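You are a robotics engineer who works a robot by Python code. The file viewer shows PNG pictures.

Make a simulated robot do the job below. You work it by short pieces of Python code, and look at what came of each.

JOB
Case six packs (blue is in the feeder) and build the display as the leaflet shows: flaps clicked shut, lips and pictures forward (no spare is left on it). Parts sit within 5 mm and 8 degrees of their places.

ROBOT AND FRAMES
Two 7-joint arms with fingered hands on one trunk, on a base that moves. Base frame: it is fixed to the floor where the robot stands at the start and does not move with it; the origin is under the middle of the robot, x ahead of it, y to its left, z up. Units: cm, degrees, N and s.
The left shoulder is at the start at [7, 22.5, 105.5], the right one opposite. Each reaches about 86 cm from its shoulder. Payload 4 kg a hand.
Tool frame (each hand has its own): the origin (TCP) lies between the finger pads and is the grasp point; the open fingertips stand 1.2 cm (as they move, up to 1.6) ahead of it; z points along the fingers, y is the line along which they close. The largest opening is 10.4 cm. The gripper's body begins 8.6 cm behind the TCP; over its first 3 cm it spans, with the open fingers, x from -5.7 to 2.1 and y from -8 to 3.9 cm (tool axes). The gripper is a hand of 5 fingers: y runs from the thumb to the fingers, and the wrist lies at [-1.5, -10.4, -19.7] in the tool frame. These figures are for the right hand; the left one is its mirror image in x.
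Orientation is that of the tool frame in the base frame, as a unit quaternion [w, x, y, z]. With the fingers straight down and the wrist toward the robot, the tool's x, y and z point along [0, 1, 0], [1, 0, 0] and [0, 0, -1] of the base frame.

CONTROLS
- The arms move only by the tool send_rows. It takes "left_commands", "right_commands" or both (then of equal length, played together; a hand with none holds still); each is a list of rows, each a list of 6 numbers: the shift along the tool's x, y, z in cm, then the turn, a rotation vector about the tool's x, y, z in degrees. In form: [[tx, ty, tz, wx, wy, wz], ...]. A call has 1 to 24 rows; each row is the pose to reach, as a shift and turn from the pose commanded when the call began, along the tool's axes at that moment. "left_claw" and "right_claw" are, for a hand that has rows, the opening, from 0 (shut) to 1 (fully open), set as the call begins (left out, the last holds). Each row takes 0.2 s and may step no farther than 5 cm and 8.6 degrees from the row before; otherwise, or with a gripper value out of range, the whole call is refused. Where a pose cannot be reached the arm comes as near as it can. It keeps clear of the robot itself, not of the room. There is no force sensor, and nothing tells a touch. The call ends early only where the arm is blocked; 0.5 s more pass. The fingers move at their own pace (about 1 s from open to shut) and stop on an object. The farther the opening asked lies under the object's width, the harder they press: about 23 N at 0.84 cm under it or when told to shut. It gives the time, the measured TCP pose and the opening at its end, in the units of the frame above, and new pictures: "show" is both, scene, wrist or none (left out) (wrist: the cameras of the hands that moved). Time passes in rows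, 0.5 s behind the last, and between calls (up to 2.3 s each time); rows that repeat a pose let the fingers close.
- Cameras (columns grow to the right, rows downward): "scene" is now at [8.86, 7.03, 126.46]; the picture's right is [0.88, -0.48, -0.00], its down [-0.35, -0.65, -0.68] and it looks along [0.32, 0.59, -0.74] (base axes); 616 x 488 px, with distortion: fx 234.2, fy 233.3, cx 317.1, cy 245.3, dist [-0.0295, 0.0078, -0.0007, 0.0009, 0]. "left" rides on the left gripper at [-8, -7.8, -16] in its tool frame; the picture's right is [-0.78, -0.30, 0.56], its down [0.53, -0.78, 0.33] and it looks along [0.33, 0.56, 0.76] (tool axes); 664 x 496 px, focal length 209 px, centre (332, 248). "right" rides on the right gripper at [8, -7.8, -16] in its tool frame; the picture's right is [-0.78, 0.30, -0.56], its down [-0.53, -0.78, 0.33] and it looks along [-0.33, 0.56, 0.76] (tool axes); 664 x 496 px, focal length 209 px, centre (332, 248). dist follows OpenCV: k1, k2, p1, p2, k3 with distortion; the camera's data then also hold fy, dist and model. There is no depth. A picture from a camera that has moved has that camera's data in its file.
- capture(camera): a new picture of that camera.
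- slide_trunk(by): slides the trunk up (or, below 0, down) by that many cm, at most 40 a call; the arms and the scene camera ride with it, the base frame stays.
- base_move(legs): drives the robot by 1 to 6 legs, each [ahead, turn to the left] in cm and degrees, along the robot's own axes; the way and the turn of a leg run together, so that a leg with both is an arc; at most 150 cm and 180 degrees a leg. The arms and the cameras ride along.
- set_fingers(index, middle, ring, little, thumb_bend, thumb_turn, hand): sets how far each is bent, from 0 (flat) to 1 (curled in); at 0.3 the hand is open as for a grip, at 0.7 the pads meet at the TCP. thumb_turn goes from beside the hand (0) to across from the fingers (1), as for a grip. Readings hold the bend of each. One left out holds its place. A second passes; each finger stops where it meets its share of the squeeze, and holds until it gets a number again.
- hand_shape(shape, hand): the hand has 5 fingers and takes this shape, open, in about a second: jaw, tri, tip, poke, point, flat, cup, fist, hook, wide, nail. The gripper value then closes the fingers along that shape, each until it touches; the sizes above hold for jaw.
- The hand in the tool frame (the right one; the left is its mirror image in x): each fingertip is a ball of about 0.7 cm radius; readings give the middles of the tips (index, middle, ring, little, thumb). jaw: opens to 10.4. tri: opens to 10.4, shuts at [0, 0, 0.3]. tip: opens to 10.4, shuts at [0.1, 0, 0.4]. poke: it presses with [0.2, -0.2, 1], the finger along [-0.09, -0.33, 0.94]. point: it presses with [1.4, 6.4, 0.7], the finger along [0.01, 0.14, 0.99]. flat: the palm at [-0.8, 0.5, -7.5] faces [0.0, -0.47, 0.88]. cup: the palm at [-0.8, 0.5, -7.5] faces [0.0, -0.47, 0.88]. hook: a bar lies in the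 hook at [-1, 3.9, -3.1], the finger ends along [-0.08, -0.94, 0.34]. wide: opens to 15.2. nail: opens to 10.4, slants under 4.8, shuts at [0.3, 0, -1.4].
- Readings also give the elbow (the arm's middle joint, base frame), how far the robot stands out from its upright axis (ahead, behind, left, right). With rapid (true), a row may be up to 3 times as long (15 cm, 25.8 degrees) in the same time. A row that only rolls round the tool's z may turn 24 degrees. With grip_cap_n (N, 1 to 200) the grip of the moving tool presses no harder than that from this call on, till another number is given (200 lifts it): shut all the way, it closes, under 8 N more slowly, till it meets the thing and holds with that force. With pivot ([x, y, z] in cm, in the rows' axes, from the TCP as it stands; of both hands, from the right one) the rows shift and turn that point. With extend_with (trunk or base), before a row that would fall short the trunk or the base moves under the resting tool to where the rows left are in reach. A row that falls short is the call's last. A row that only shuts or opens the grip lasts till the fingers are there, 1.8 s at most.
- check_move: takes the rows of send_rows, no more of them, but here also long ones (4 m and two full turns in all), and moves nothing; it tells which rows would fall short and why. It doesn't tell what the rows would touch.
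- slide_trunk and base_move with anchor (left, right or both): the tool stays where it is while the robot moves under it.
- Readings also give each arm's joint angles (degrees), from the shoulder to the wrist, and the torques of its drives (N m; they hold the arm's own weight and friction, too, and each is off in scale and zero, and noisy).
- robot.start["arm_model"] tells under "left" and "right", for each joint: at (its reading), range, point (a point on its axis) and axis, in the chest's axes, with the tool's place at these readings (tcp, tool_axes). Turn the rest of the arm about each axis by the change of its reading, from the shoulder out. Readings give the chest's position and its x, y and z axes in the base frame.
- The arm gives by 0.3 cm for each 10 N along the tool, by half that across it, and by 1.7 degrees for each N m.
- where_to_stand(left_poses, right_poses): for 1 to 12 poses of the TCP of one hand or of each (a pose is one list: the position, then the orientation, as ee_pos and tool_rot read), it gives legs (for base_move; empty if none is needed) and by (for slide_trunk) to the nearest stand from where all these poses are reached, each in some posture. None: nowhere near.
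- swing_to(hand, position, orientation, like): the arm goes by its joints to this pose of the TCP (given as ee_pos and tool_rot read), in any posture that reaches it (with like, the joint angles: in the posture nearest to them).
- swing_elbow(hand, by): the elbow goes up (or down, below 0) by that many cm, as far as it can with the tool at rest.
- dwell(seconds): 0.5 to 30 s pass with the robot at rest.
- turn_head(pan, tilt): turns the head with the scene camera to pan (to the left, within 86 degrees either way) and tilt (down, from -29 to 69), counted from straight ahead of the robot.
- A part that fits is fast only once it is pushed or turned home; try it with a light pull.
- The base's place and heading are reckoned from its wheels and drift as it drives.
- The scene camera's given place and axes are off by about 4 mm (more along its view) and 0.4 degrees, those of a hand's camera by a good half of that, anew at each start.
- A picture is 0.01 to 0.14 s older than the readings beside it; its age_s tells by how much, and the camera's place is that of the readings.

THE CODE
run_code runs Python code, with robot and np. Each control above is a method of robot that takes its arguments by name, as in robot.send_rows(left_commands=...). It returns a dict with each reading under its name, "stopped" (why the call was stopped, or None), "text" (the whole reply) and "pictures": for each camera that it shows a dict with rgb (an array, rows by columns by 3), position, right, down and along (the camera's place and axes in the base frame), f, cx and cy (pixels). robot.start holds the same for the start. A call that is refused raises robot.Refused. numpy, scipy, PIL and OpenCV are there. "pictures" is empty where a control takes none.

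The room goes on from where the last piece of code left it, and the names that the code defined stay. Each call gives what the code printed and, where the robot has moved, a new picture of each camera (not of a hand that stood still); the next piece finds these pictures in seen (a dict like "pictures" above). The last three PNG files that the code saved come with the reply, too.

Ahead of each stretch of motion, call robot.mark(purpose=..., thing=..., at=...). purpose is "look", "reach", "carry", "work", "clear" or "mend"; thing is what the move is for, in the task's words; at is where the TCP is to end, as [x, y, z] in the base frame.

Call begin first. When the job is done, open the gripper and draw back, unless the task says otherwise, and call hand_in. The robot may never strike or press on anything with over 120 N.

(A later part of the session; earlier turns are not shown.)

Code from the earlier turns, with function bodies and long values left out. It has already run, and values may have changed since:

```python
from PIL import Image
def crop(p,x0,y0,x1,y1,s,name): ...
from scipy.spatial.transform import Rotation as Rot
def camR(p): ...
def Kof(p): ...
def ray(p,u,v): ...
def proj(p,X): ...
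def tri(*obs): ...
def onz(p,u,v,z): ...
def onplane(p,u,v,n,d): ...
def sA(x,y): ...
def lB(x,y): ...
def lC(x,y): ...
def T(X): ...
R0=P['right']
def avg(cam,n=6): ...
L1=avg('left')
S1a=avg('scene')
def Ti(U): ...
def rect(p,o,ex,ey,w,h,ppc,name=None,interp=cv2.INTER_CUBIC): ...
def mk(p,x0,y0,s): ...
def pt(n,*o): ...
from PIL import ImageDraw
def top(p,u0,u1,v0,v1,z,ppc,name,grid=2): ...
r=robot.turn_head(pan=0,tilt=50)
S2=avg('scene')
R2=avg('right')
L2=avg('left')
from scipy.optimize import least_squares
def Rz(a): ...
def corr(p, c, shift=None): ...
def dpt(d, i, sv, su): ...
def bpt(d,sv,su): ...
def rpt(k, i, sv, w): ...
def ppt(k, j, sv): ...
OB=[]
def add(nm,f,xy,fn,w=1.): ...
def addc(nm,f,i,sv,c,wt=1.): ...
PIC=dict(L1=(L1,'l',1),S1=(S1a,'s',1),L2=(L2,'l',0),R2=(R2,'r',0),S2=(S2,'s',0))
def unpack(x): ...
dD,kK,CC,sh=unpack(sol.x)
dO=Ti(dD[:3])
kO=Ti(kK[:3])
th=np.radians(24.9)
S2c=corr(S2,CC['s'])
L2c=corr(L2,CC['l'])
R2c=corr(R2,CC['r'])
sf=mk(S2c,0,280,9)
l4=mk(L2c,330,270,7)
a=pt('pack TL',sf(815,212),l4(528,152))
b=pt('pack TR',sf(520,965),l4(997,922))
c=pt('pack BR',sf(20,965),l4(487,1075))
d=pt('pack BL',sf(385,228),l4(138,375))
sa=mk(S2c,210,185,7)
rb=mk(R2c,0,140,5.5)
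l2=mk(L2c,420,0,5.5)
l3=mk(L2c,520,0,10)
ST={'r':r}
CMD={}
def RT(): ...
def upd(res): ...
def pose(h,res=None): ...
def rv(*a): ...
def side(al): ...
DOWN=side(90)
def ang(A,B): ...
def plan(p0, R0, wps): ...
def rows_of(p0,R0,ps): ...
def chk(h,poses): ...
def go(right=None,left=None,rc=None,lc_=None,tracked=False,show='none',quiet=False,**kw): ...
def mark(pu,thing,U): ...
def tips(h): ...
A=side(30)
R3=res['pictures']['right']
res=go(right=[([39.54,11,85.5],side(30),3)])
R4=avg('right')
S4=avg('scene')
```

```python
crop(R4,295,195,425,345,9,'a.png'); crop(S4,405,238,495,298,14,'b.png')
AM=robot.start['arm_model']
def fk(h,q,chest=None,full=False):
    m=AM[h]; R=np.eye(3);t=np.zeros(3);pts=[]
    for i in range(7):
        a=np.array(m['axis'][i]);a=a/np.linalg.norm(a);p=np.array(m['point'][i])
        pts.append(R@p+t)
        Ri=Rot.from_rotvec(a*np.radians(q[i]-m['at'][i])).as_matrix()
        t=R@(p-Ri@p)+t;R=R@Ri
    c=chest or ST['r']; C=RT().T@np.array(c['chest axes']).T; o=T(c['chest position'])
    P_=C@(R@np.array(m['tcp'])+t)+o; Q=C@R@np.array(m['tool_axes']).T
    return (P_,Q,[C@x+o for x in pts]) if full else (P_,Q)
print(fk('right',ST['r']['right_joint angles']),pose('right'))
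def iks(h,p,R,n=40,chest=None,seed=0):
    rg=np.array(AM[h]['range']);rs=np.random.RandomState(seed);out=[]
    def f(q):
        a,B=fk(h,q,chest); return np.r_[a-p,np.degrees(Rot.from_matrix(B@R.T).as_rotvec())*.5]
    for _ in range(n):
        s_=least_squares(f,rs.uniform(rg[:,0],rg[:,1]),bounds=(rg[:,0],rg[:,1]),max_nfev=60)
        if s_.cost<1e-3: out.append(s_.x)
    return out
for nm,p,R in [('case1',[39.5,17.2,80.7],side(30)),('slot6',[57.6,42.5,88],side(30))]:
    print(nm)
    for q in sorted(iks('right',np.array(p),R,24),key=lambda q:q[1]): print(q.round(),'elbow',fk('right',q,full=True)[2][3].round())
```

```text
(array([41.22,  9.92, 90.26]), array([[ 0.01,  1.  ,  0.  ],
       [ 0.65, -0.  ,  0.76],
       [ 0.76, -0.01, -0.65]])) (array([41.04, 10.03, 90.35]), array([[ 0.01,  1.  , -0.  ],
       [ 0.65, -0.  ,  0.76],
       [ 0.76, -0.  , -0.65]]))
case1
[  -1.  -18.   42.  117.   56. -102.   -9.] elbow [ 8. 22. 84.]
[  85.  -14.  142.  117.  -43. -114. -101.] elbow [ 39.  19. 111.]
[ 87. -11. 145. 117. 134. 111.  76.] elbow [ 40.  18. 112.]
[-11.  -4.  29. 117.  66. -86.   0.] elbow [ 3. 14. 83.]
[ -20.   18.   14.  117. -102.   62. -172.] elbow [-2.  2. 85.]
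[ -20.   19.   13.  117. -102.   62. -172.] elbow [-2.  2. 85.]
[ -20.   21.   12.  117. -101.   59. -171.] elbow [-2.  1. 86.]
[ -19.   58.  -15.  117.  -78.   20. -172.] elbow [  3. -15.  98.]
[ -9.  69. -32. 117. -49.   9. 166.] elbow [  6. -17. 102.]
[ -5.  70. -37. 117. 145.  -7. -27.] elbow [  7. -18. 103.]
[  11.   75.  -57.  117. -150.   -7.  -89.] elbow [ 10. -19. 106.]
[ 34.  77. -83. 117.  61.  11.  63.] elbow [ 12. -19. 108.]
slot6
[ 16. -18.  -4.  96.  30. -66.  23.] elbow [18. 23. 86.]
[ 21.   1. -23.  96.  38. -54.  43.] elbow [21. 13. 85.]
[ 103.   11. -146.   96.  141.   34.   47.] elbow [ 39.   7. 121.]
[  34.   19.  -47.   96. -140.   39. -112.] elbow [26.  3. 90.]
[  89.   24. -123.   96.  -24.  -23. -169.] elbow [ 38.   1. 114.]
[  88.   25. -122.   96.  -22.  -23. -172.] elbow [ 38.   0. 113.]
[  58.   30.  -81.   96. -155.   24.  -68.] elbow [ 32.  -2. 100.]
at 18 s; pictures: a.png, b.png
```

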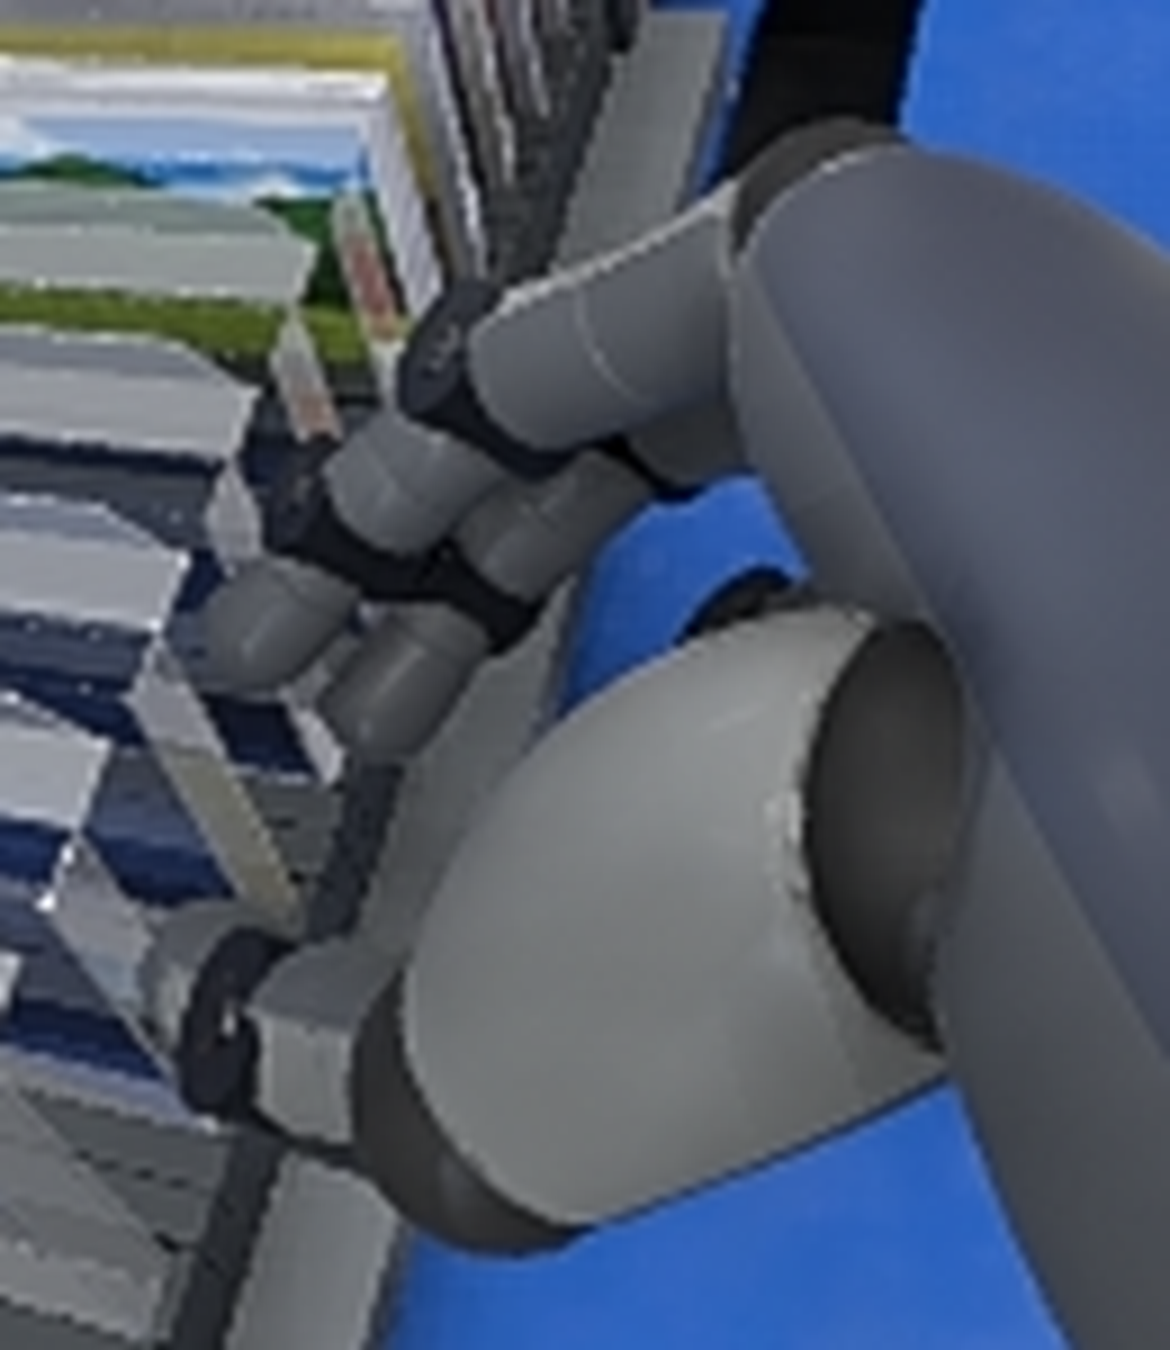

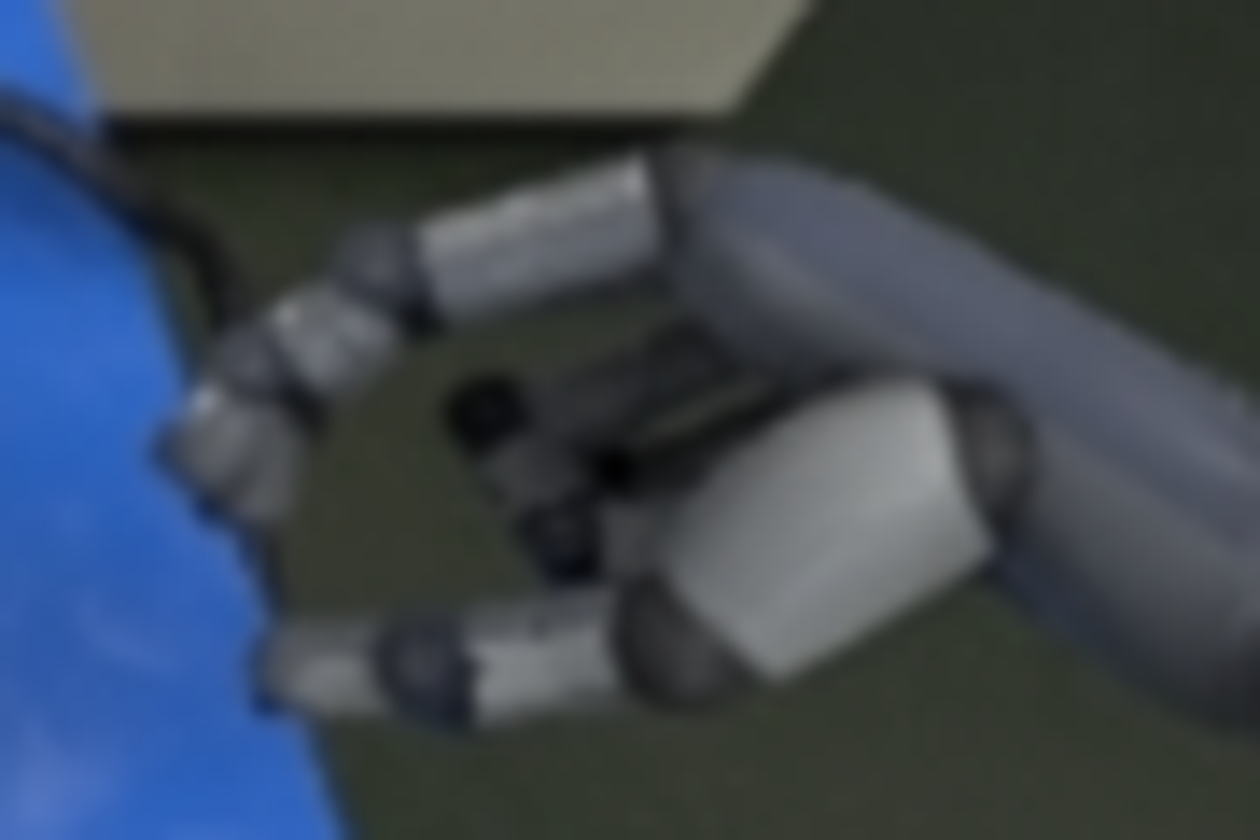

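```python
R4c=corr(R4,CC['r']);R3c=corr(R3,CC['r']);S4c=corr(S4,CC['s'])
ra=mk(R4c,295,195,9); sb=mk(S4c,405,238,14)
p,R=pose('right')
def tool(X): return R.T@(T(X)-p)
def ptool(n,a,b=None,x=None):
    if b: X,e=tri(a,b); print(n,tool(X),e)
    if x is not None:
        nn=Ti(R[:,0]); print(n,' plane',tool(onplane(*a,nn,nn@Ti(p)+x)))
ptool('idx tip',ra(258,632),sb(205,445),.76);ptool('idx DIP',ra(345,535),sb(268,372),.8);ptool('idx PIP',ra(485,390),sb(385,283),.9);ptool('idx MCP',ra(800,250),sb(690,215),1.2)
ptool('mid tip',ra(378,705),None,-.85);ptool('mid DIP',ra(478,590),None,-.85);ptool('mid PIP',ra(640,440),None,-.85)
ptool('th tip',ra(200,960),sb(300,665),0);ptool('th IP',ra(255,1015),sb(425,670),0);ptool('th MCP',ra(490,1105),sb(690,640),0)
def over(p,segs,x0,y0,x1,y1,s_,name,col=(255,0,0)):
    I=Image.fromarray(np.asarray(p['rgb']).astype(np.uint8)).crop((x0,y0,x1,y1)).resize((int((x1-x0)*s_),int((y1-y0)*s_)),Image.LANCZOS);D=ImageDraw.Draw(I)
    for sg in segs:
        uv=(proj(p,np.array(sg))+.5-[x0,y0])*s_
        if len(sg)==1: D.ellipse([uv[0,0]-3,uv[0,1]-3,uv[0,0]+3,uv[0,1]+3],outline=col)
        else: D.line([tuple(a) for a in uv],fill=col,width=1)
    I.save(name)
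segs=[[rpt(kK,i,sv,w)] for i in range(1,7) for sv in (1,-1) for w in range(3)]+[[dpt(dD,i,sv,su)] for i in range(1,7) for sv in (1,-1) for su in (1,-1)]
over(R4c,segs,190,190,350,350,9,'a.png'); over(R3c,segs,170,200,330,350,9,'b.png')
```

```text
idx tip [0.86 2.24 0.6 ] [0.09, 0.09]
idx tip  plane [0.76 2.26 0.78]
idx DIP [ 0.91  3.06 -0.73] [0.11, 0.11]
idx DIP  plane [ 0.8   3.06 -0.56]
idx PIP [ 1.03  3.82 -2.97] [0.03, 0.03]
idx PIP  plane [ 0.9   4.   -2.73]
idx MCP [ 1.19  2.88 -7.51] [0.03, 0.03]
idx MCP  plane [ 1.2   2.9  -7.52]
mid tip  plane [-0.85  2.19  0.59]
mid DIP  plane [-0.85  3.31 -0.77]
mid PIP  plane [-0.85  4.44 -3.05]
th tip [ 0.17 -1.54  0.46] [0.08, 0.08]
th tip  plane [-0.   -1.3   0.88]
th IP [ 0.31 -2.39 -1.31] [0.07, 0.07]
th IP  plane [-0.   -2.09 -0.67]
th MCP [ 0.19 -3.36 -4.94] [0.02, 0.02]
th MCP  plane [-0.   -3.28 -4.68]
at 18 s; pictures: a.png, b.png
```

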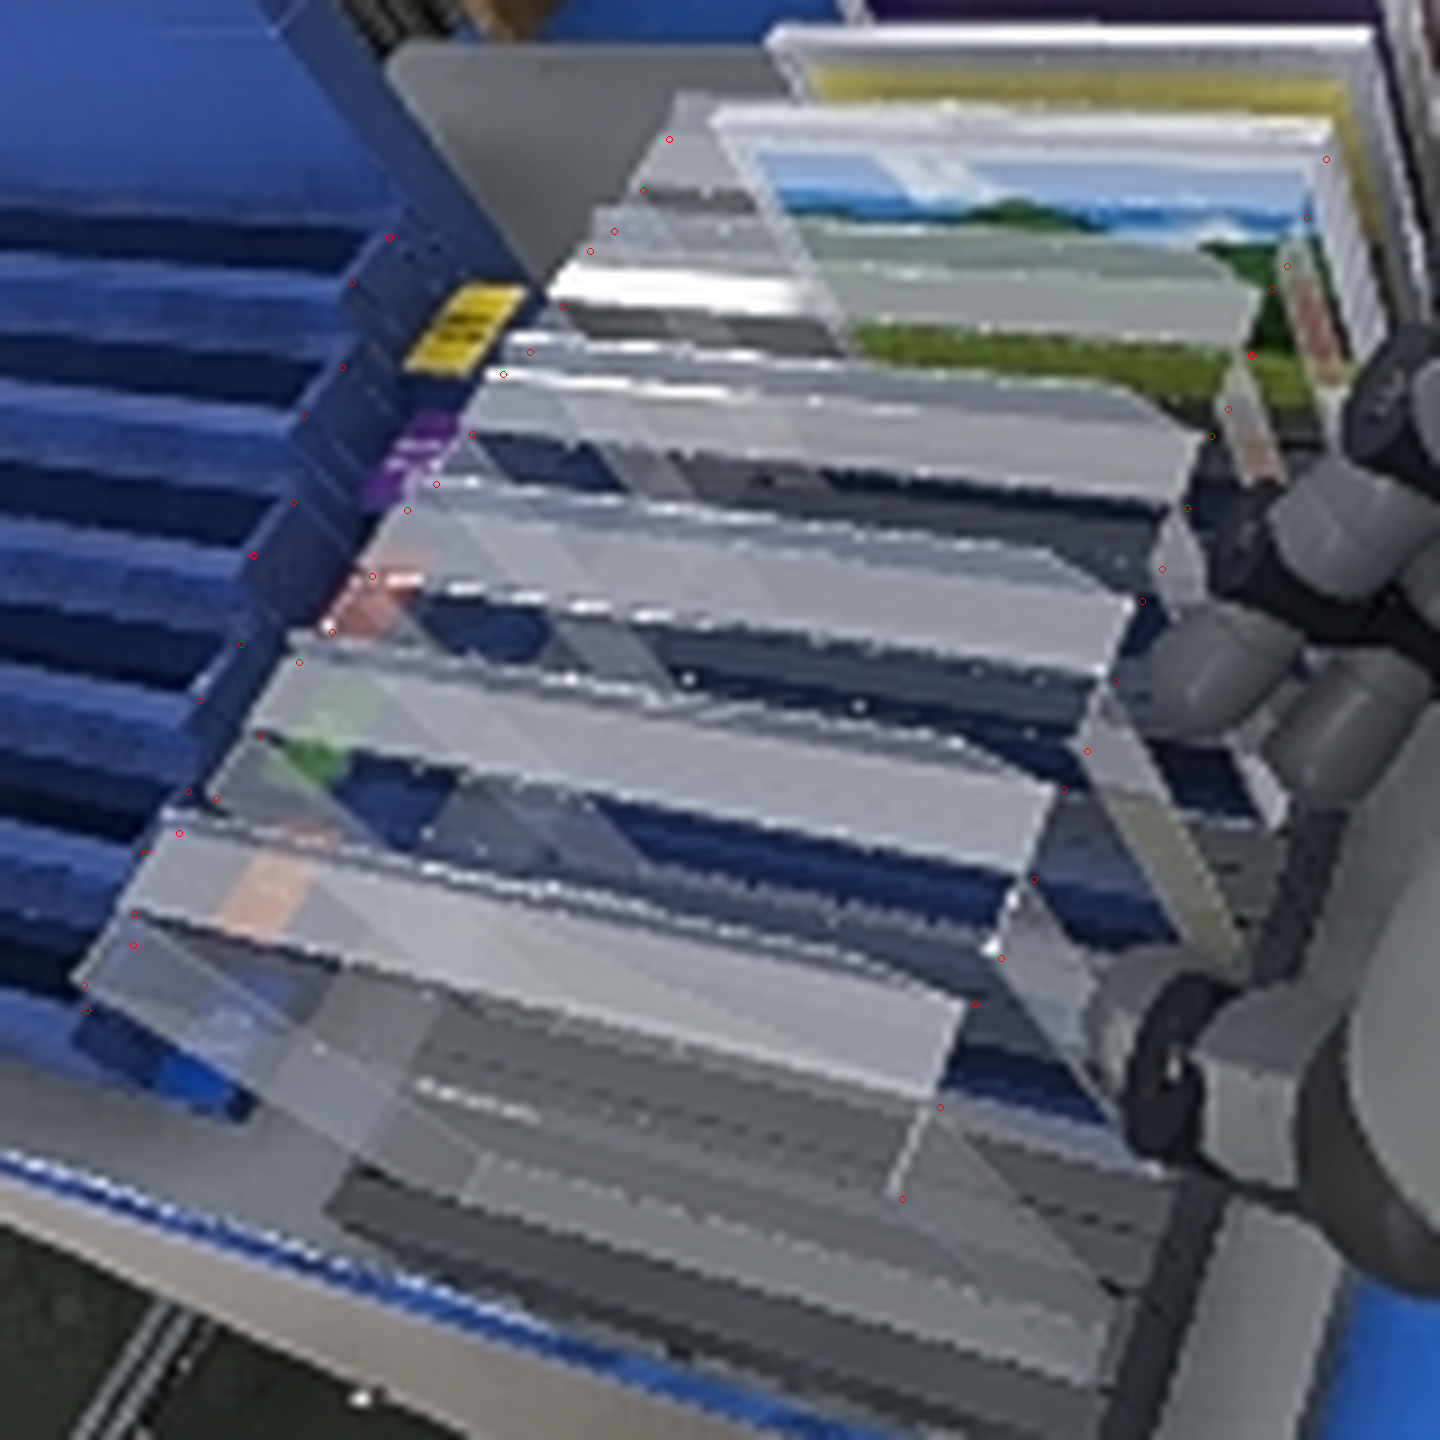

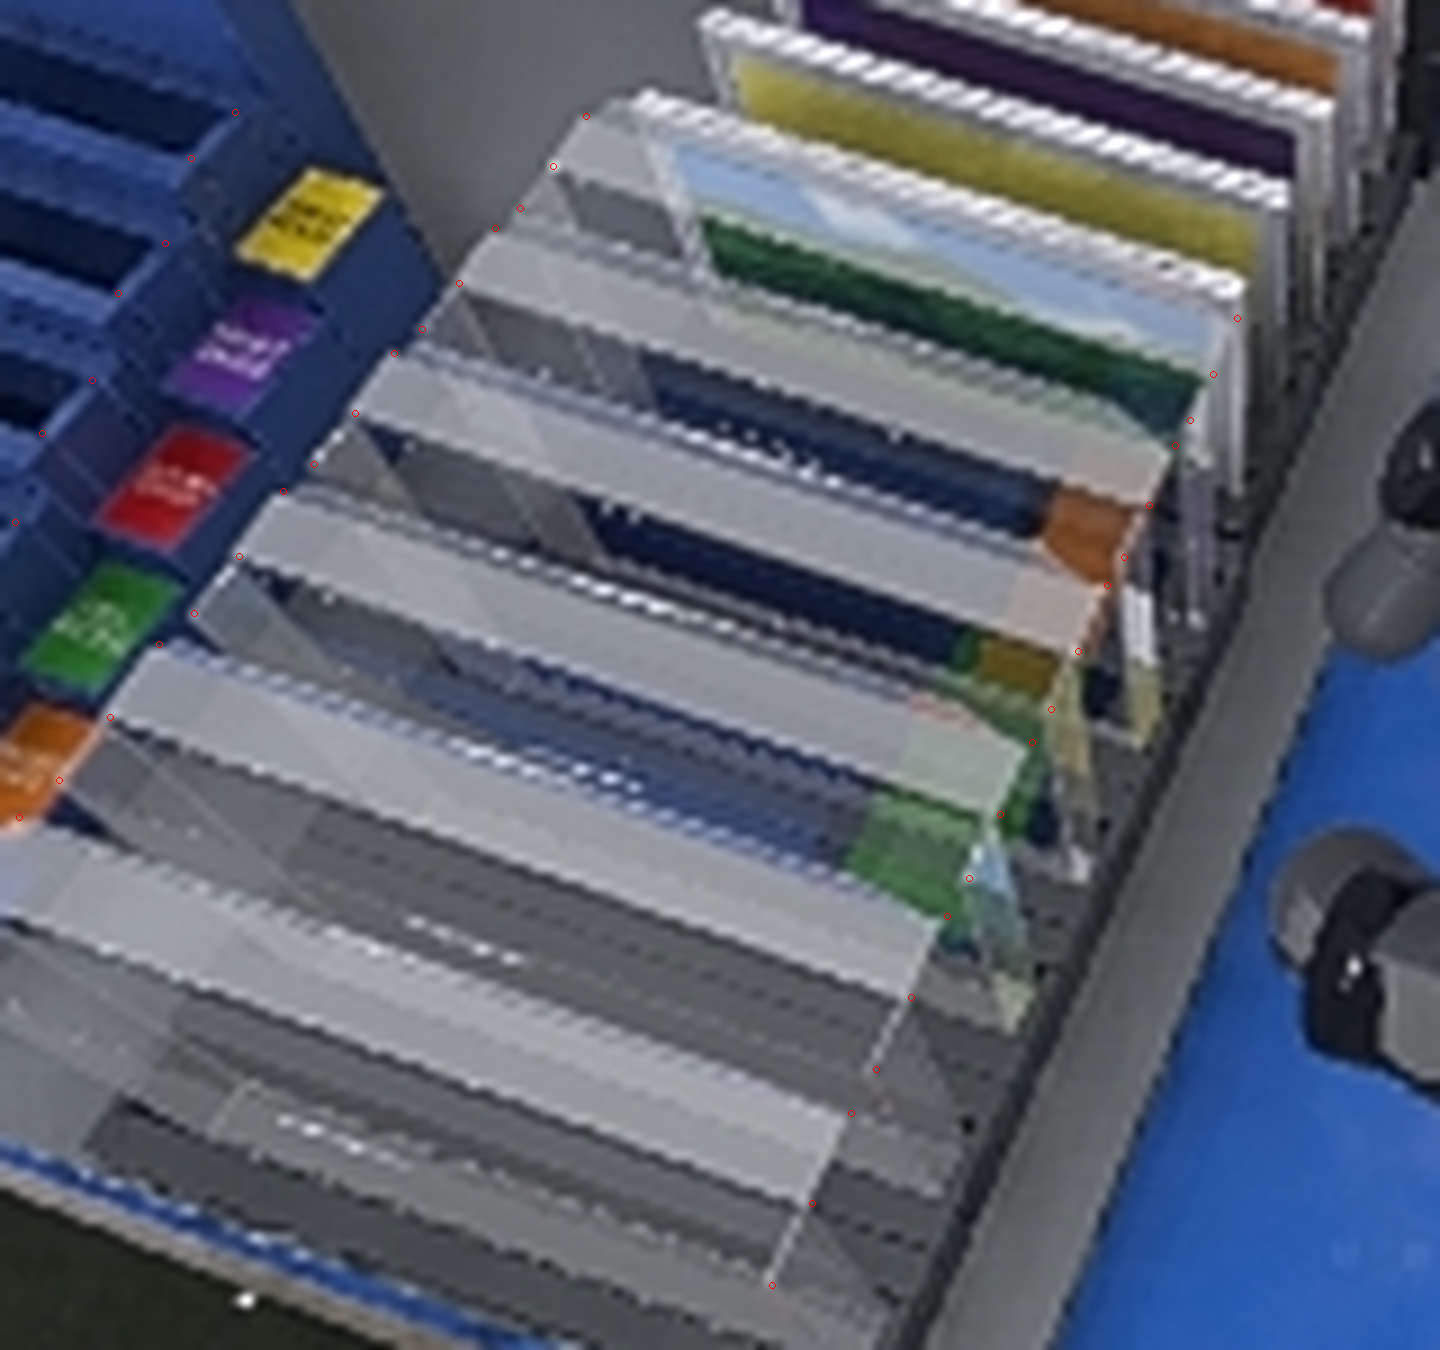

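```python
c=robot.capture(camera='right'); print(c['right_fingertips'],c['right_finger_gap'],c['time'])
upd(c); p,R=pose('right')
print((proj(R4c,Ti(tips('right')))+.5-[295,195])*9)
def grip(al,ga=0,tilt=0): return rv(0,-tilt,0)@Rz(-ga)@side(al)
def chest_at(z):
    c=dict(ST['r']); c['chest position']=list(c['chest position'][:2])+[z]; return c
def ikq2(h,p,R,q0,j,val,chest=None):
    def f(q):
        a,B=fk(h,q,chest); return np.r_[a-p,np.degrees(Rot.from_matrix(B@R.T).as_rotvec())*.5,(q[j]-val)*.1]
    s_=least_squares(f,np.array(q0,float)); return s_.x,s_.cost
G=grip(18,9); print(G)
for z in (115.4,107,100):
    print('trunk',z)
    for nm,p in [('case1',[39.5,17,81]),('case1 up',[39.5,17,92]),('case6',[57.6,17,81]),('slot6 up',[57.6,42.5,93]),('slot1',[41,42.5,82])]:
        s_=''
        for j2 in (15,30,45):
            q,co=ikq2('right',np.array(p),G,[0,j2,0,110,70,-45,10],1,j2,chest_at(z)); s_+=' | %s e%s'%(q.round().astype(int),fk('right',q,chest_at(z),True)[2][3].round().astype(int)) if co<.01 else ' | none'
        print(nm,s_)
```

```text
Traceback (most recent call last):
  File "code18", line 2, in <module>
    c=robot.capture(camera='right'); print(c['right_fingertips'],c['right_finger_gap'],c['time'])
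                                           ~^^^^^^^^^^^^^^^^^^^^
KeyError: 'right_fingertips'
at 18 s; pictures: none, as the robot has not moved
```

```python
print(c.keys(),c['text'])
p,R=pose('right')
print((proj(R4c,Ti(tips('right')))+.5-[295,195])*9)
def grip(al,ga=0,tilt=0): return rv(0,-tilt,0)@Rz(-ga)@side(al)
def chest_at(z):
    c=dict(ST['r']); c['chest position']=list(c['chest position'][:2])+[z]; return c
def ikq2(h,p,R,q0,j,val,chest=None):
    def f(q):
        a,B=fk(h,q,chest); return np.r_[a-p,np.degrees(Rot.from_matrix(B@R.T).as_rotvec())*.5,(q[j]-val)*.1]
    s_=least_squares(f,np.array(q0,float)); return s_.x,s_.cost
G=grip(18,9); print(G)
for z in (115.4,107,100):
    print('trunk',z)
    for nm,p in [('case1',[39.5,17,81]),('case1 up',[39.5,17,92]),('case6',[57.6,17,81]),('slot6 up',[57.6,42.5,93]),('slot1',[41,42.5,82])]:
        s_=''
        for j2 in (15,30,45):
            q,co=ikq2('right',np.array(p),G,[0,j2,0,110,70,-45,10],1,j2,chest_at(z)); s_+=' | %s e%s'%(q.round().astype(int),fk('right',q,chest_at(z),True)[2][3].round().astype(int)) if co<.01 else ' | none'
        print(nm,s_)
```

```text
dict_keys(['stopped', 'text', 'taken', 'pictures']) taken
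[[ 261.12  661.56]
 [ 376.9   733.94]
 [ 856.99  923.57]
 [1030.33  992.87]
 [ 202.74 1012.88]]
[[ 0.05  0.99  0.15]
 [ 0.31 -0.16  0.94]
 [ 0.95  0.   -0.31]]
trunk 115.4
case1  | [-25  15  14 115  89 -52   5] e[-5  4 86] | [-28  30   5 115  99 -36   3] e[-5 -4 89] | [-27  45  -6 115 117 -21  -7] e[ -2 -10  94]
case1 up  | [-21  15  22 132  79 -62  28] e[-2  4 85] | [-26  30  15 132  84 -46  31] e[-4 -4 89] | [-30  45  10 132  88 -29  33] e[ -3 -11  94]
case6  | [  8  15   6  86  81 -54   8] e[14  4 84] | [  9  30 -12  86  97 -38   8] e[13 -3 87] | [ 17  45 -35  86 126 -21  -5] e[ 16 -10  93]
slot6 up  | [ 26  15 -39 103  27 -37  82] e[23  5 87] | [ 49  30 -71 103   6 -29 131] e[30 -2 97] | none
slot1  | [ -9  15 -37 116  13 -24  72] e[ 4  6 83] | [ 10  30 -60 116 -25 -27 129] e[13 -2 87] | none
trunk 107
case1  | [-22  15  20 128  81 -59  23] e[-3  4 77] | [-27  30  13 128  86 -43  25] e[-4 -4 81] | [-30  45   6 128  93 -27  25] e[ -3 -10  86]
case1 up  | [ -9  15  27 141  76 -76  46] e[ 4  4 76] | [-17  30  23 141  79 -58  50] e[ 1 -4 79] | [-24  45  20 141  82 -42  53] e[ -1 -11  85]
case6  | [ 11  15   9  98  72 -61  24] e[15  4 76] | [ 10  30  -5  98  83 -45  28] e[14 -4 79] | [ 15  45 -22  98  95 -29  29] e[ 15 -10  84]
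slot6 up  | [ 35  15 -38 110  28 -49  88] e[27  5 81] | [ 55  30 -65 110  20 -39 122] e[32 -2 91] | none
slot1  | [ -3  15 -38 129   9 -40  80] e[ 7  6 75] | [ 14  30 -58 129  -9 -40 117] e[15 -2 79] | none
trunk 100
case1  | [-16  15  25 137  77 -68  37] e[ 0  4 69] | [-22  30  20 137  81 -52  41] e[-2 -4 73] | [-28  45  16 137  84 -35  44] e[ -2 -11  79]
case1 up  | [  7  15  31 144  75 -90  60] e[13  3 69] | [ -2  30  27 144  79 -73  64] e[ 8 -4 72] | [-11  45  26 144  82 -55  67] e[  4 -11  77]
case6  | [ 16  15  11 105  67 -68  35] e[18  4 70] | [ 15  30  -1 105  76 -53  41] e[16 -4 73] | [ 18  45 -15 105  84 -37  45] e[ 16 -10  78]
slot6 up  | [ 44  15 -38 112  31 -58  94] e[31  5 78] | [ 64  30 -63 112  29 -45 121] e[34 -2 88] | none
slot1  | [  7  15 -41 137   8 -55  89] e[12  6 68] | [ 26  30 -59 137  -2 -54 119] e[21 -2 74] | none
at 18 s; pictures: none, as the robot has not moved
```

```python
q0=np.array(ST['r']['right_joint angles'])
for tgt in ([39.5,10,86],[38,7,88]):
  for j2 in (28,45):
    q1,co=ikq2('right',np.array(tgt),G,[0,j2,0,110,70,-45,10],1,j2); print(tgt,q1.round(),co)
    print([fk('right',q0+(q1-q0)*t)[0].round().astype(int).tolist() for t in np.linspace(0,1,9)])
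def tipsover(pc,res,h,x0,y0,x1,y1,s_,name,segs=[]):
    over(pc,segs,x0,y0,x1,y1,s_,name); I=Image.open(name);D=ImageDraw.Draw(I); p,R=pose(h,res)
    for t in np.array(res[h+'_fingertips'])[[0,1,4]]:
        X=Ti(R@t+p); uv=(proj(pc,X)[0]+.5-[x0,y0])*s_; rr=.7/((X-pc['position'])@pc['along'])*pc['f']*s_
        D.ellipse([uv[0]-rr,uv[1]-rr,uv[0]+rr,uv[1]+rr],outline=(0,255,0))
    I.save(name)
tipsover(R4c,ST['r'],'right',295,235,375,325,12,'a.png')
tipsover(corr(R0,CC['r']),robot.start,'right',280,205,380,375,7,'b.png') if False else None
th_=th
tipsover(corr(R2,CC['r']),r,'right',280,205,380,375,7,'b.png')
tipsover(L2c,r,'left',284,205,384,375,7,'c.png')
```

```text
[39.5, 10, 86] [-27.  28.  22. 116. 101. -52.   9.] 1.9235762746975696e-27
[[41, 10, 90], [47, 15, 96], [52, 16, 100], [57, 14, 99], [58, 11, 95], [56, 11, 88], [51, 12, 84], [45, 12, 83], [40, 10, 86]]
[39.5, 10, 86] [-34.  45.  13. 116. 118. -34.  -1.] 3.518592651365547e-22
[[41, 10, 90], [46, 14, 95], [50, 14, 97], [54, 12, 96], [54, 10, 91], [52, 10, 85], [47, 11, 82], [43, 12, 82], [40, 10, 86]]
[38, 7, 88] [-29.  28.  29. 117. 104. -58.   9.] 4.265751446074412e-27
[[41, 10, 90], [47, 15, 97], [53, 15, 101], [57, 13, 101], [58, 10, 96], [56, 9, 90], [50, 9, 85], [44, 9, 85], [38, 7, 88]]
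[38, 7, 88] [-39.  45.  23. 117. 122. -40.  -1.] 1.1861092203946089e-22
[[41, 10, 90], [46, 14, 95], [51, 14, 98], [54, 11, 96], [55, 9, 91], [52, 8, 86], [47, 9, 82], [42, 10, 83], [38, 7, 88]]
at 18 s; pictures: a.png, b.png, c.png
```

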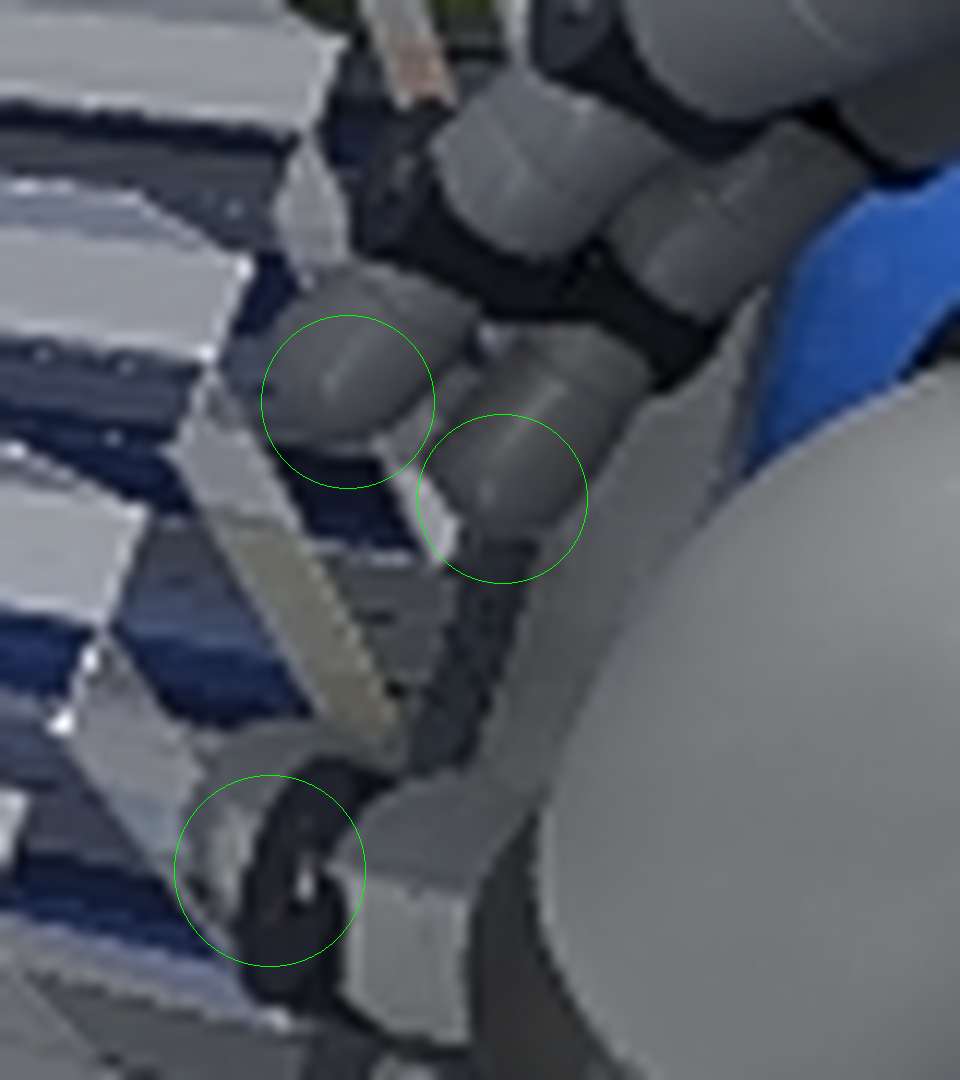

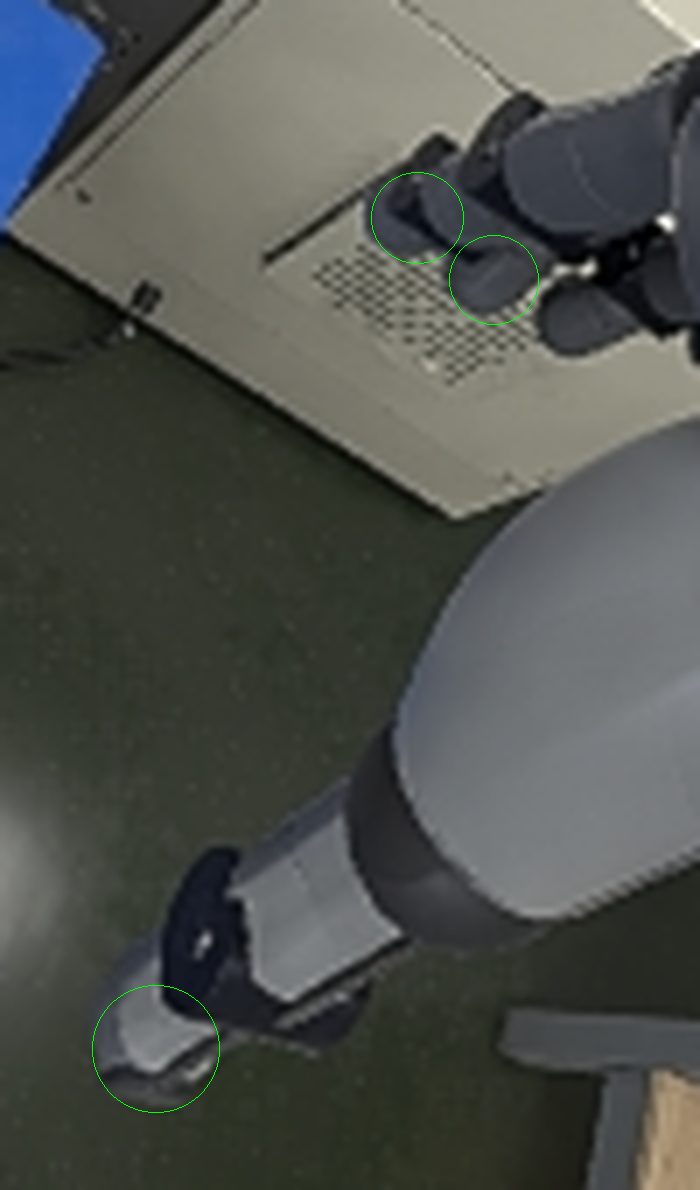

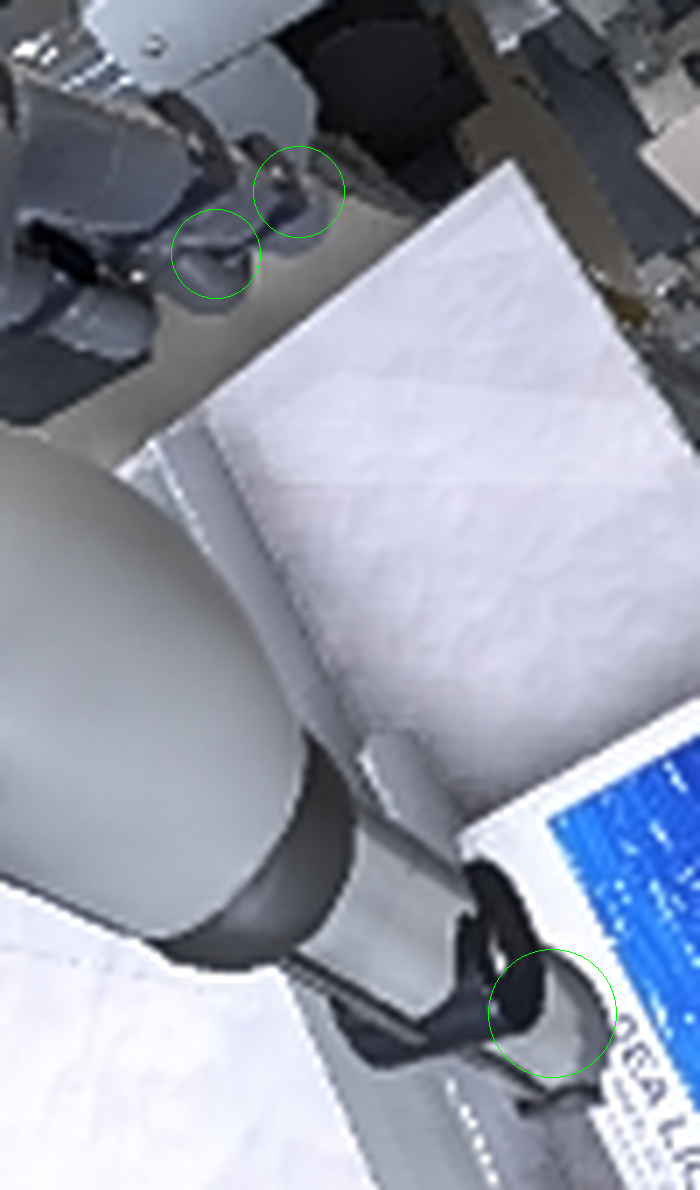

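```python
def quat(R): q=Rot.from_matrix(RT()@R).as_quat(); return [float(q[3]),float(q[0]),float(q[1]),float(q[2])]
mark("reach","first case",[39.54,17.0,81])
res=upd(robot.swing_to(hand='right',position=Ti([38.3,8,87.5]).tolist(),orientation=quat(G),like=[-29,28,29,117,104,-58,9]))
print(res['text']); print(pose('right'))
R5=avg('right'); R5c=corr(R5,CC['r'])
tipsover(R5c,res,'right',180,190,400,370,6.5,'a.png',segs)
```

```text
time: 22.2
left_ee_pos: [-4.56, 90.61, 107.27]
left_tool_rot: [0.0, 0.543, 0.839, 0.0]
left_finger_gap: 10.38
left_shape: jaw
left_bend: [0.3, 0.3, 0.3, 0.3, 0.3, 0.97]
left_fingertips: [[-0.65, 5.86, 0.29], [1.11, 5.94, 0.4], [2.75, 5.96, 0.04], [4.3, 5.73, -1.87], [0.0, -5.88, 0.19]]
left_joint angles: [-14.1, 62.1, 65.1, 123.1, 80.9, -107.9, 7.6]
left_joint torques: [4.53, 12.94, 4.51, 0.12, -0.1, 0.58, 0.02]
left_elbow: [-32.06, 81.91, 101.75]
right_ee_pos: [31.36, 23.37, 87.62]
right_tool_rot: [-0.468, 0.49, 0.644, 0.355]
right_finger_gap: 2.22
right_shape: tri
right_bend: [0.61, 0.62, 0.95, 0.96, 0.61, 1.0]
right_fingertips: [[0.76, 1.75, 0.41], [-0.85, 1.76, 0.4], [-2.49, -0.7, -5.5], [-3.73, -0.82, -6.25], [0.03, -2.0, 0.37]]
right_joint angles: [-32.0, 33.4, 24.8, 117.1, 107.8, -49.6, 7.0]
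right_joint torques: [0.67, 8.07, 4.26, 4.94, 0.87, 0.47, 0.0]
right_elbow: [-2.95, -8.05, 91.7]
trunk travel left (down, up): [-65.0, 29.0]
robot x, y, heading: [-14.95, 32.05, 24.1]
stands out: [43.4, 27.0, 59.1, 50.8]
chest position: [-14.58, 32.37, 115.46]
chest axes: [[0.9125, 0.4092, 0.0002], [-0.4092, 0.9125, -0.0001], [-0.0002, 0.0, 1.0]]
head pan, tilt: [0.0, 50.0]
(array([38.28,  7.99, 87.62]), array([[ 0.05,  0.99,  0.15],
       [ 0.31, -0.16,  0.94],
       [ 0.95, -0.  , -0.31]]))
at 22 s; pictures: scene, right, a.png
```

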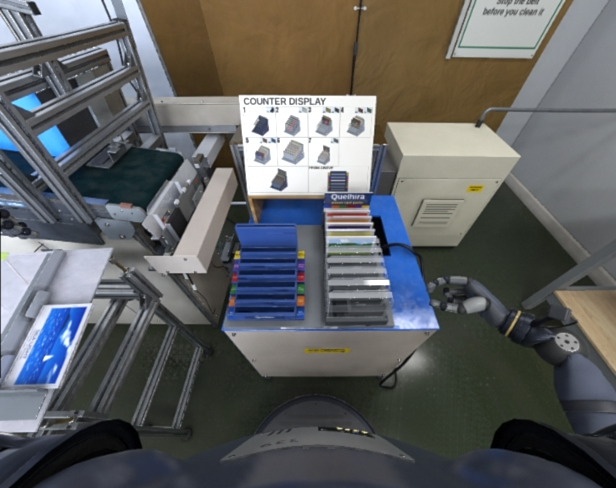

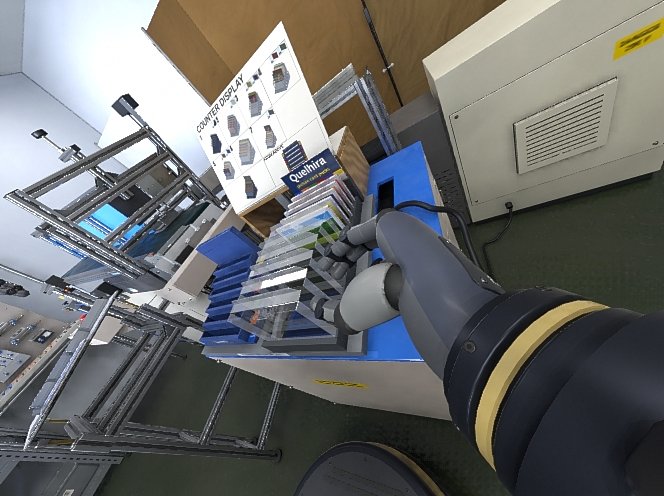

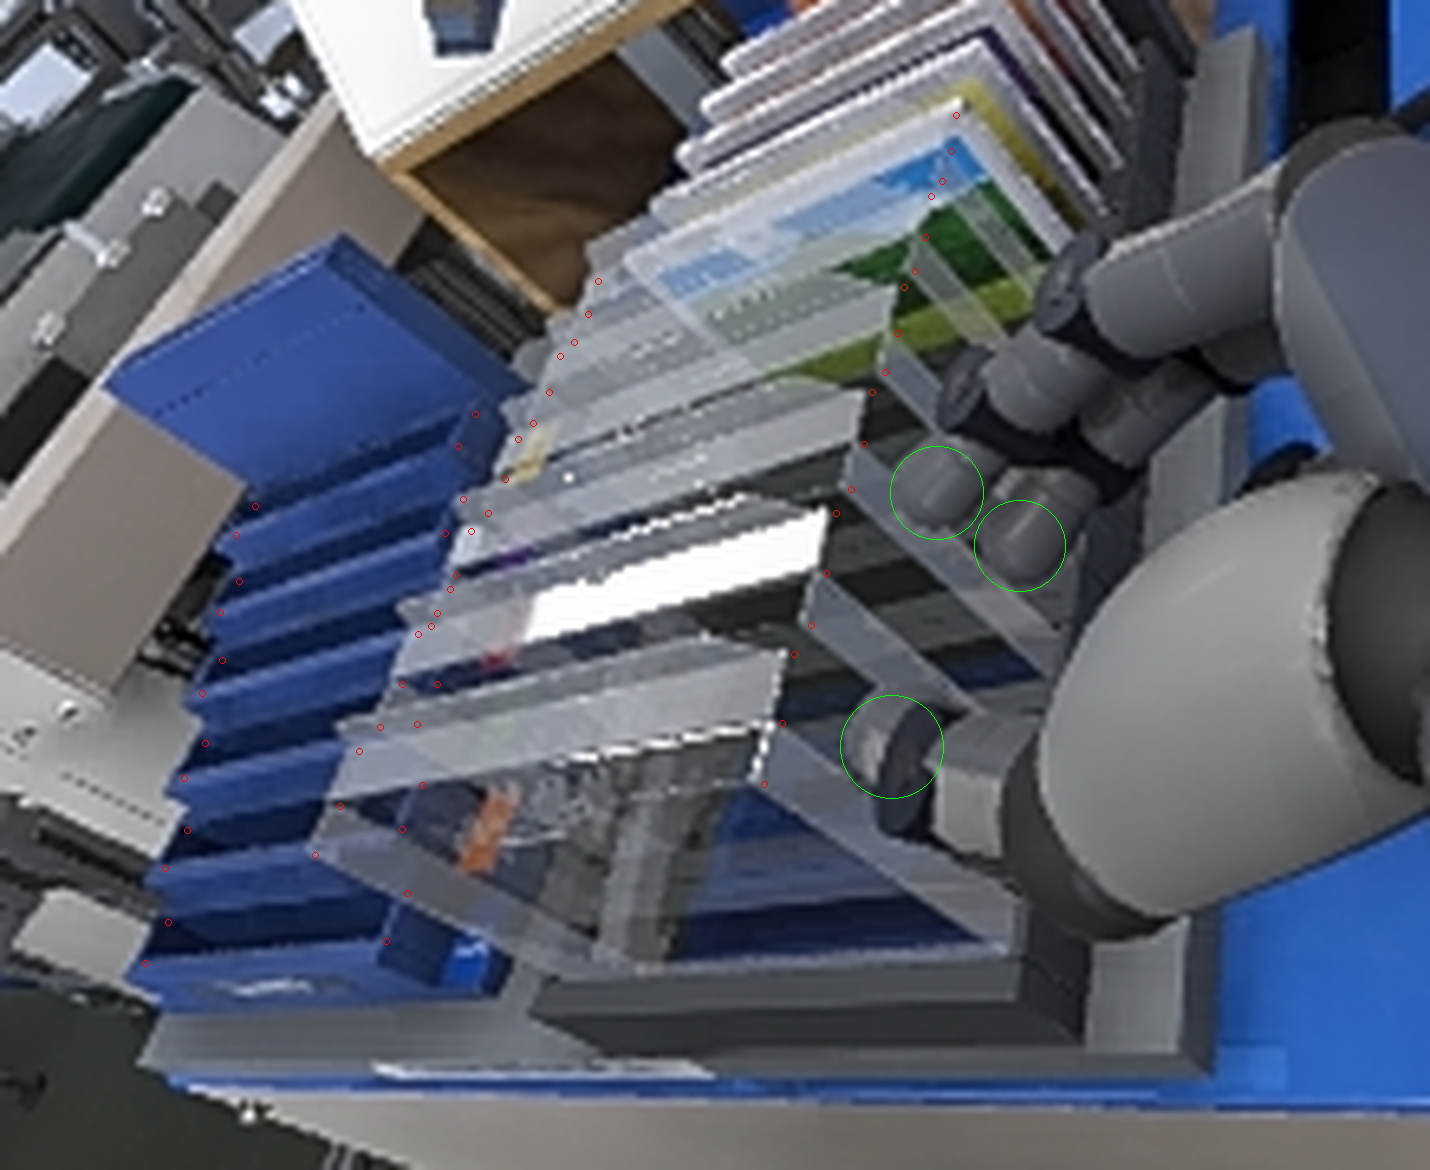

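```python
f4=mk(R4,190,190,9);f3=mk(R3,170,200,9);f5=mk(R5,180,190,6.5)
for i,c in {1:[(890,1193),(927,1100),(965,1003)],2:[(990,950),(1022,872),(1055,790)],3:[(1073,742),(1105,675),(1135,600)],4:[(1150,560),(1178,500),(1203,435)],5:[(1215,402),(1243,345),(1262,288)]}.items(): addc('R4',f4,i,-1,c)
addc('R4',f4,1,1,[(73,975),(120,908),None]);addc('R4',f4,2,1,[(205,795),(245,728),None])
for i,c in {6:[(378,230),(342,275)],5:[(330,358),(293,407)],4:[(280,492),(240,547)],3:[(228,635),(188,692)]}.items():
    for xy,su in zip(c,(1,-1)): add('R4',f4,xy,lambda d,k,i=i,su=su:dpt(d,i,-1,su),.7)
for i,c in {1:[(768,1290),(805,1210),(845,1118)],2:[(868,1075),(905,1003),(942,922)],3:[None,(995,818),(1027,747)],4:[None,(1073,655),(1103,588)],5:[None,(1147,510),(1170,448)]}.items(): addc('R3',f3,i,-1,c)
for i,c in {2:[(55,782),(105,718),(155,645)],3:[(190,615),(236,557),(280,492)],4:[(310,466),(352,413),(390,353)]}.items(): addc('R3',f3,i,1,c)
for i,c in {6:[(228,108),(186,155)],5:[(160,240),(113,290)],4:[(85,377),(37,430)]}.items():
    for xy,su in zip(c,(1,-1)): add('R3',f3,xy,lambda d,k,i=i,su=su:dpt(d,i,-1,su),.7)
for i,c in {1:[(755,780),(774,722),(787,650)],2:[(802,620),(818,568),(829,508)],3:[(843,483),(857,440),(866,388)],4:[(877,368),(890,330),(898,283)]}.items(): addc('R5',f5,i,-1,c)
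addc('R5',f5,1,1,[(308,850),(331,802),None])
add('R5',f5,(140,957),lambda d,k:dpt(d,1,1,-1),.6);add('R5',f5,(380,937),lambda d,k:dpt(d,1,-1,-1),.6)
add('R5',f5,(103,385),lambda d,k:bpt(d,1,-1));add('R5',f5,(330,257),lambda d,k:bpt(d,-1,-1));add('R5',f5,(343,232),lambda d,k:bpt(d,-1,1))
p5,Q5=pose('right');p2,Q2=pose('right',r)
for xy,t in [((933,484),[.76,1.75,.41]),((1020,536),[-.85,1.76,.4])]: add('R5',f5,xy,lambda d,k,t=t:Ti(Q5@np.array(t)+p5),.5)
f2=mk(R2,280,205,7)
for xy,t in [((412,212),[.62,5.87,.26]),((490,273),[-1.05,5.86,.37]),((156,1040),[.05,-5.96,.26])]: add('R2',f2,xy,lambda d,k,t=t:Ti(Q2@np.array(t)+p2),.5)
PIC.update(R3=(R3,'r',0),R4=(R4,'r',0),R5=(R5,'r',0))
def BA(x0):
    names=list(PIC)
    def res_(x):
        d,k,C,sh=unpack(x); n_=x[46:].reshape(-1,6)
        cams={n:corr(PIC[n][0],C[PIC[n][1]]+n_[j],sh if PIC[n][2] else None) for j,n in enumerate(names)}
        e=[]
        for n in names:
            ob=[o for o in OB if o[0]==n]
            e.append(((proj(cams[n],np.array([o[2](d,k) for o in ob]))-np.array([o[1] for o in ob]))*np.array([o[3] for o in ob])[:,None]/.45).ravel())
        pr=[C['l'][:3]/.15,C['l'][3:]/.2,C['r'][:3]/.15,C['r'][3:]/.2,C['s'][:3]/.35,C['s'][3:]/.35,(n_/[.04,.04,.04,.08,.08,.08]).ravel()]
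        return np.concatenate(e+pr)
    x0=np.r_[x0,np.zeros(46+6*len(names)-len(x0))]
    return least_squares(res_,x0,loss='soft_l1',max_nfev=25)
sol=BA(np.r_[dD,kK,CC['l'],CC['r'],CC['s'],sh])
dD,kK,CC,sh=unpack(sol.x); print('disp',dD,'\nrack',kK,'\n',CC,sh); print(np.sqrt(np.mean((sol.fun[:2*len(OB)]*.45)**2))); print(sol.x[46:].reshape(-1,6))
cov=np.linalg.inv(sol.jac.T@sol.jac); print(np.sqrt(np.diag(cov))[:43])
R5c=corr(R5,CC['r']);f5c=mk(R5c,180,190,6.5)
print('tongue',T(onplane(*f5c(705,632),Ti([1,0,0]),kK[0]+2.0)),'rack rim',T(onplane(*f5c(1020,955),Ti([0,1,0]),kK[1]-8.5)),T(onplane(*f5c(1088,1040),Ti([0,1,0]),kK[1]-8.5)))
sa=mk(corr(S2,CC['s']),210,185,7);rb=mk(corr(R2,CC['r']),0,140,5.5)
pt('cable',sa(1290,412),rb(1275,690)); pt('cable',sa(1290,412),(R5c,410,203))
```

```text
disp [40.93 49.21 75.24 -0.11  3.31  1.18  8.16  0.79 18.49  1.44  8.55 13.49] 
rack [39.42 24.01 83.2  -0.11  3.6   7.92  1.31  1.46  0.18 21.35  2.99  7.6  -0.55] 
 {'l': array([-0.08,  0.08, -0.12, -0.43,  0.16,  0.25]), 'r': array([ 0.07,  0.14, -0.19, -0.3 ,  0.15, -0.12]), 's': array([-0.09,  0.26,  0.23, -0.12,  0.33, -0.24])} [1.7  0.9  0.81]
0.3592580261163785
[[-0.01  0.   -0.01 -0.04 -0.    0.02]
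 [ 0.    0.   -0.01 -0.02  0.02 -0.01]
 [ 0.01  0.    0.    0.    0.02  0.  ]
 [-0.01  0.   -0.02 -0.03 -0.06 -0.  ]
 [-0.    0.    0.01  0.01 -0.01 -0.  ]
 [ 0.   -0.04  0.01  0.07 -0.01 -0.04]
 [ 0.01  0.02 -0.   -0.04  0.08 -0.01]
 [-0.    0.02  0.   -0.01  0.03  0.02]]
[0.1  0.09 0.11 0.14 0.01 0.01 0.02 0.01 0.08 0.07 0.03 0.08 0.07 0.07 0.08 0.1  0.01 0.02 0.02 0.02 0.03 0.07 0.03 0.04 0.06 0.12 0.11 0.11 0.15 0.13 0.12
 0.06 0.06 0.09 0.11 0.12 0.1  0.25 0.28 0.15 0.25 0.22 0.15]
tongue [41.42 17.17 84.71] rack rim [38.54 15.51 74.65] [37.73 15.51 71.51]
cable [66.84  7.22 72.61] [0.32, 0.32]
cable [70.79  4.71 68.34] [0.51, 0.51]
at 22 s; pictures: none, as the robot has not moved
```

```python
def grip(al,ga=0,tilt=0): return rv(0,-tilt,0)@side(al)@rv(-ga,0,0)
G=grip(18,9)
def casegrip(i): return np.array([kK[0]+(i-1)*kK[4]-0.05,kK[1]-kK[5]+0.8,kK[2]-2.0])
g=casegrip(1); print(g)
mark("reach","first case",g)
res=go(right=[(g+[0,-3.5,0.4],G,2.5),(g+[0,-2,0],G,1),(g,G,.7)],rc=0.18)
print(res['right_fingertips'],res['right_joint angles']); print(tips('right'))
R6=avg('right');R6c=corr(R6,CC['r'])
def rsegs(idx=range(1,7)): return [[rpt(kK,i,sv,w)] for i in idx for sv in (1,-1) for w in range(3)]
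tipsover(R6c,res,'right',220,190,400,370,7.5,'a.png',rsegs())
S6=avg('scene');crop(S6,360,260,450,340,12,'b.png')
```

```text
[39.37 16.89 81.2 ]
right t 24.5 at [39.26 16.9  81.18] err [-0.11  0.01 -0.02] rot err [-0.16 -0.11  0.48] gap 1.94
[[0.8, 1.57, 0.39], [-0.9, 1.54, 0.31], [-2.49, -0.7, -5.5], [-3.58, -0.77, -6.25], [0.03, -1.83, 0.29]] [-27.0, 23.5, 9.2, 114.1, 98.2, -43.0, -1.8]
[[40.86 17.3  81.9 ]
 [40.83 16.7  80.31]
 [37.75 11.06 80.47]
 [37.58 10.02 79.66]
 [37.49 17.44 81.03]]
at 25 s; pictures: scene, right, a.png, b.png
```

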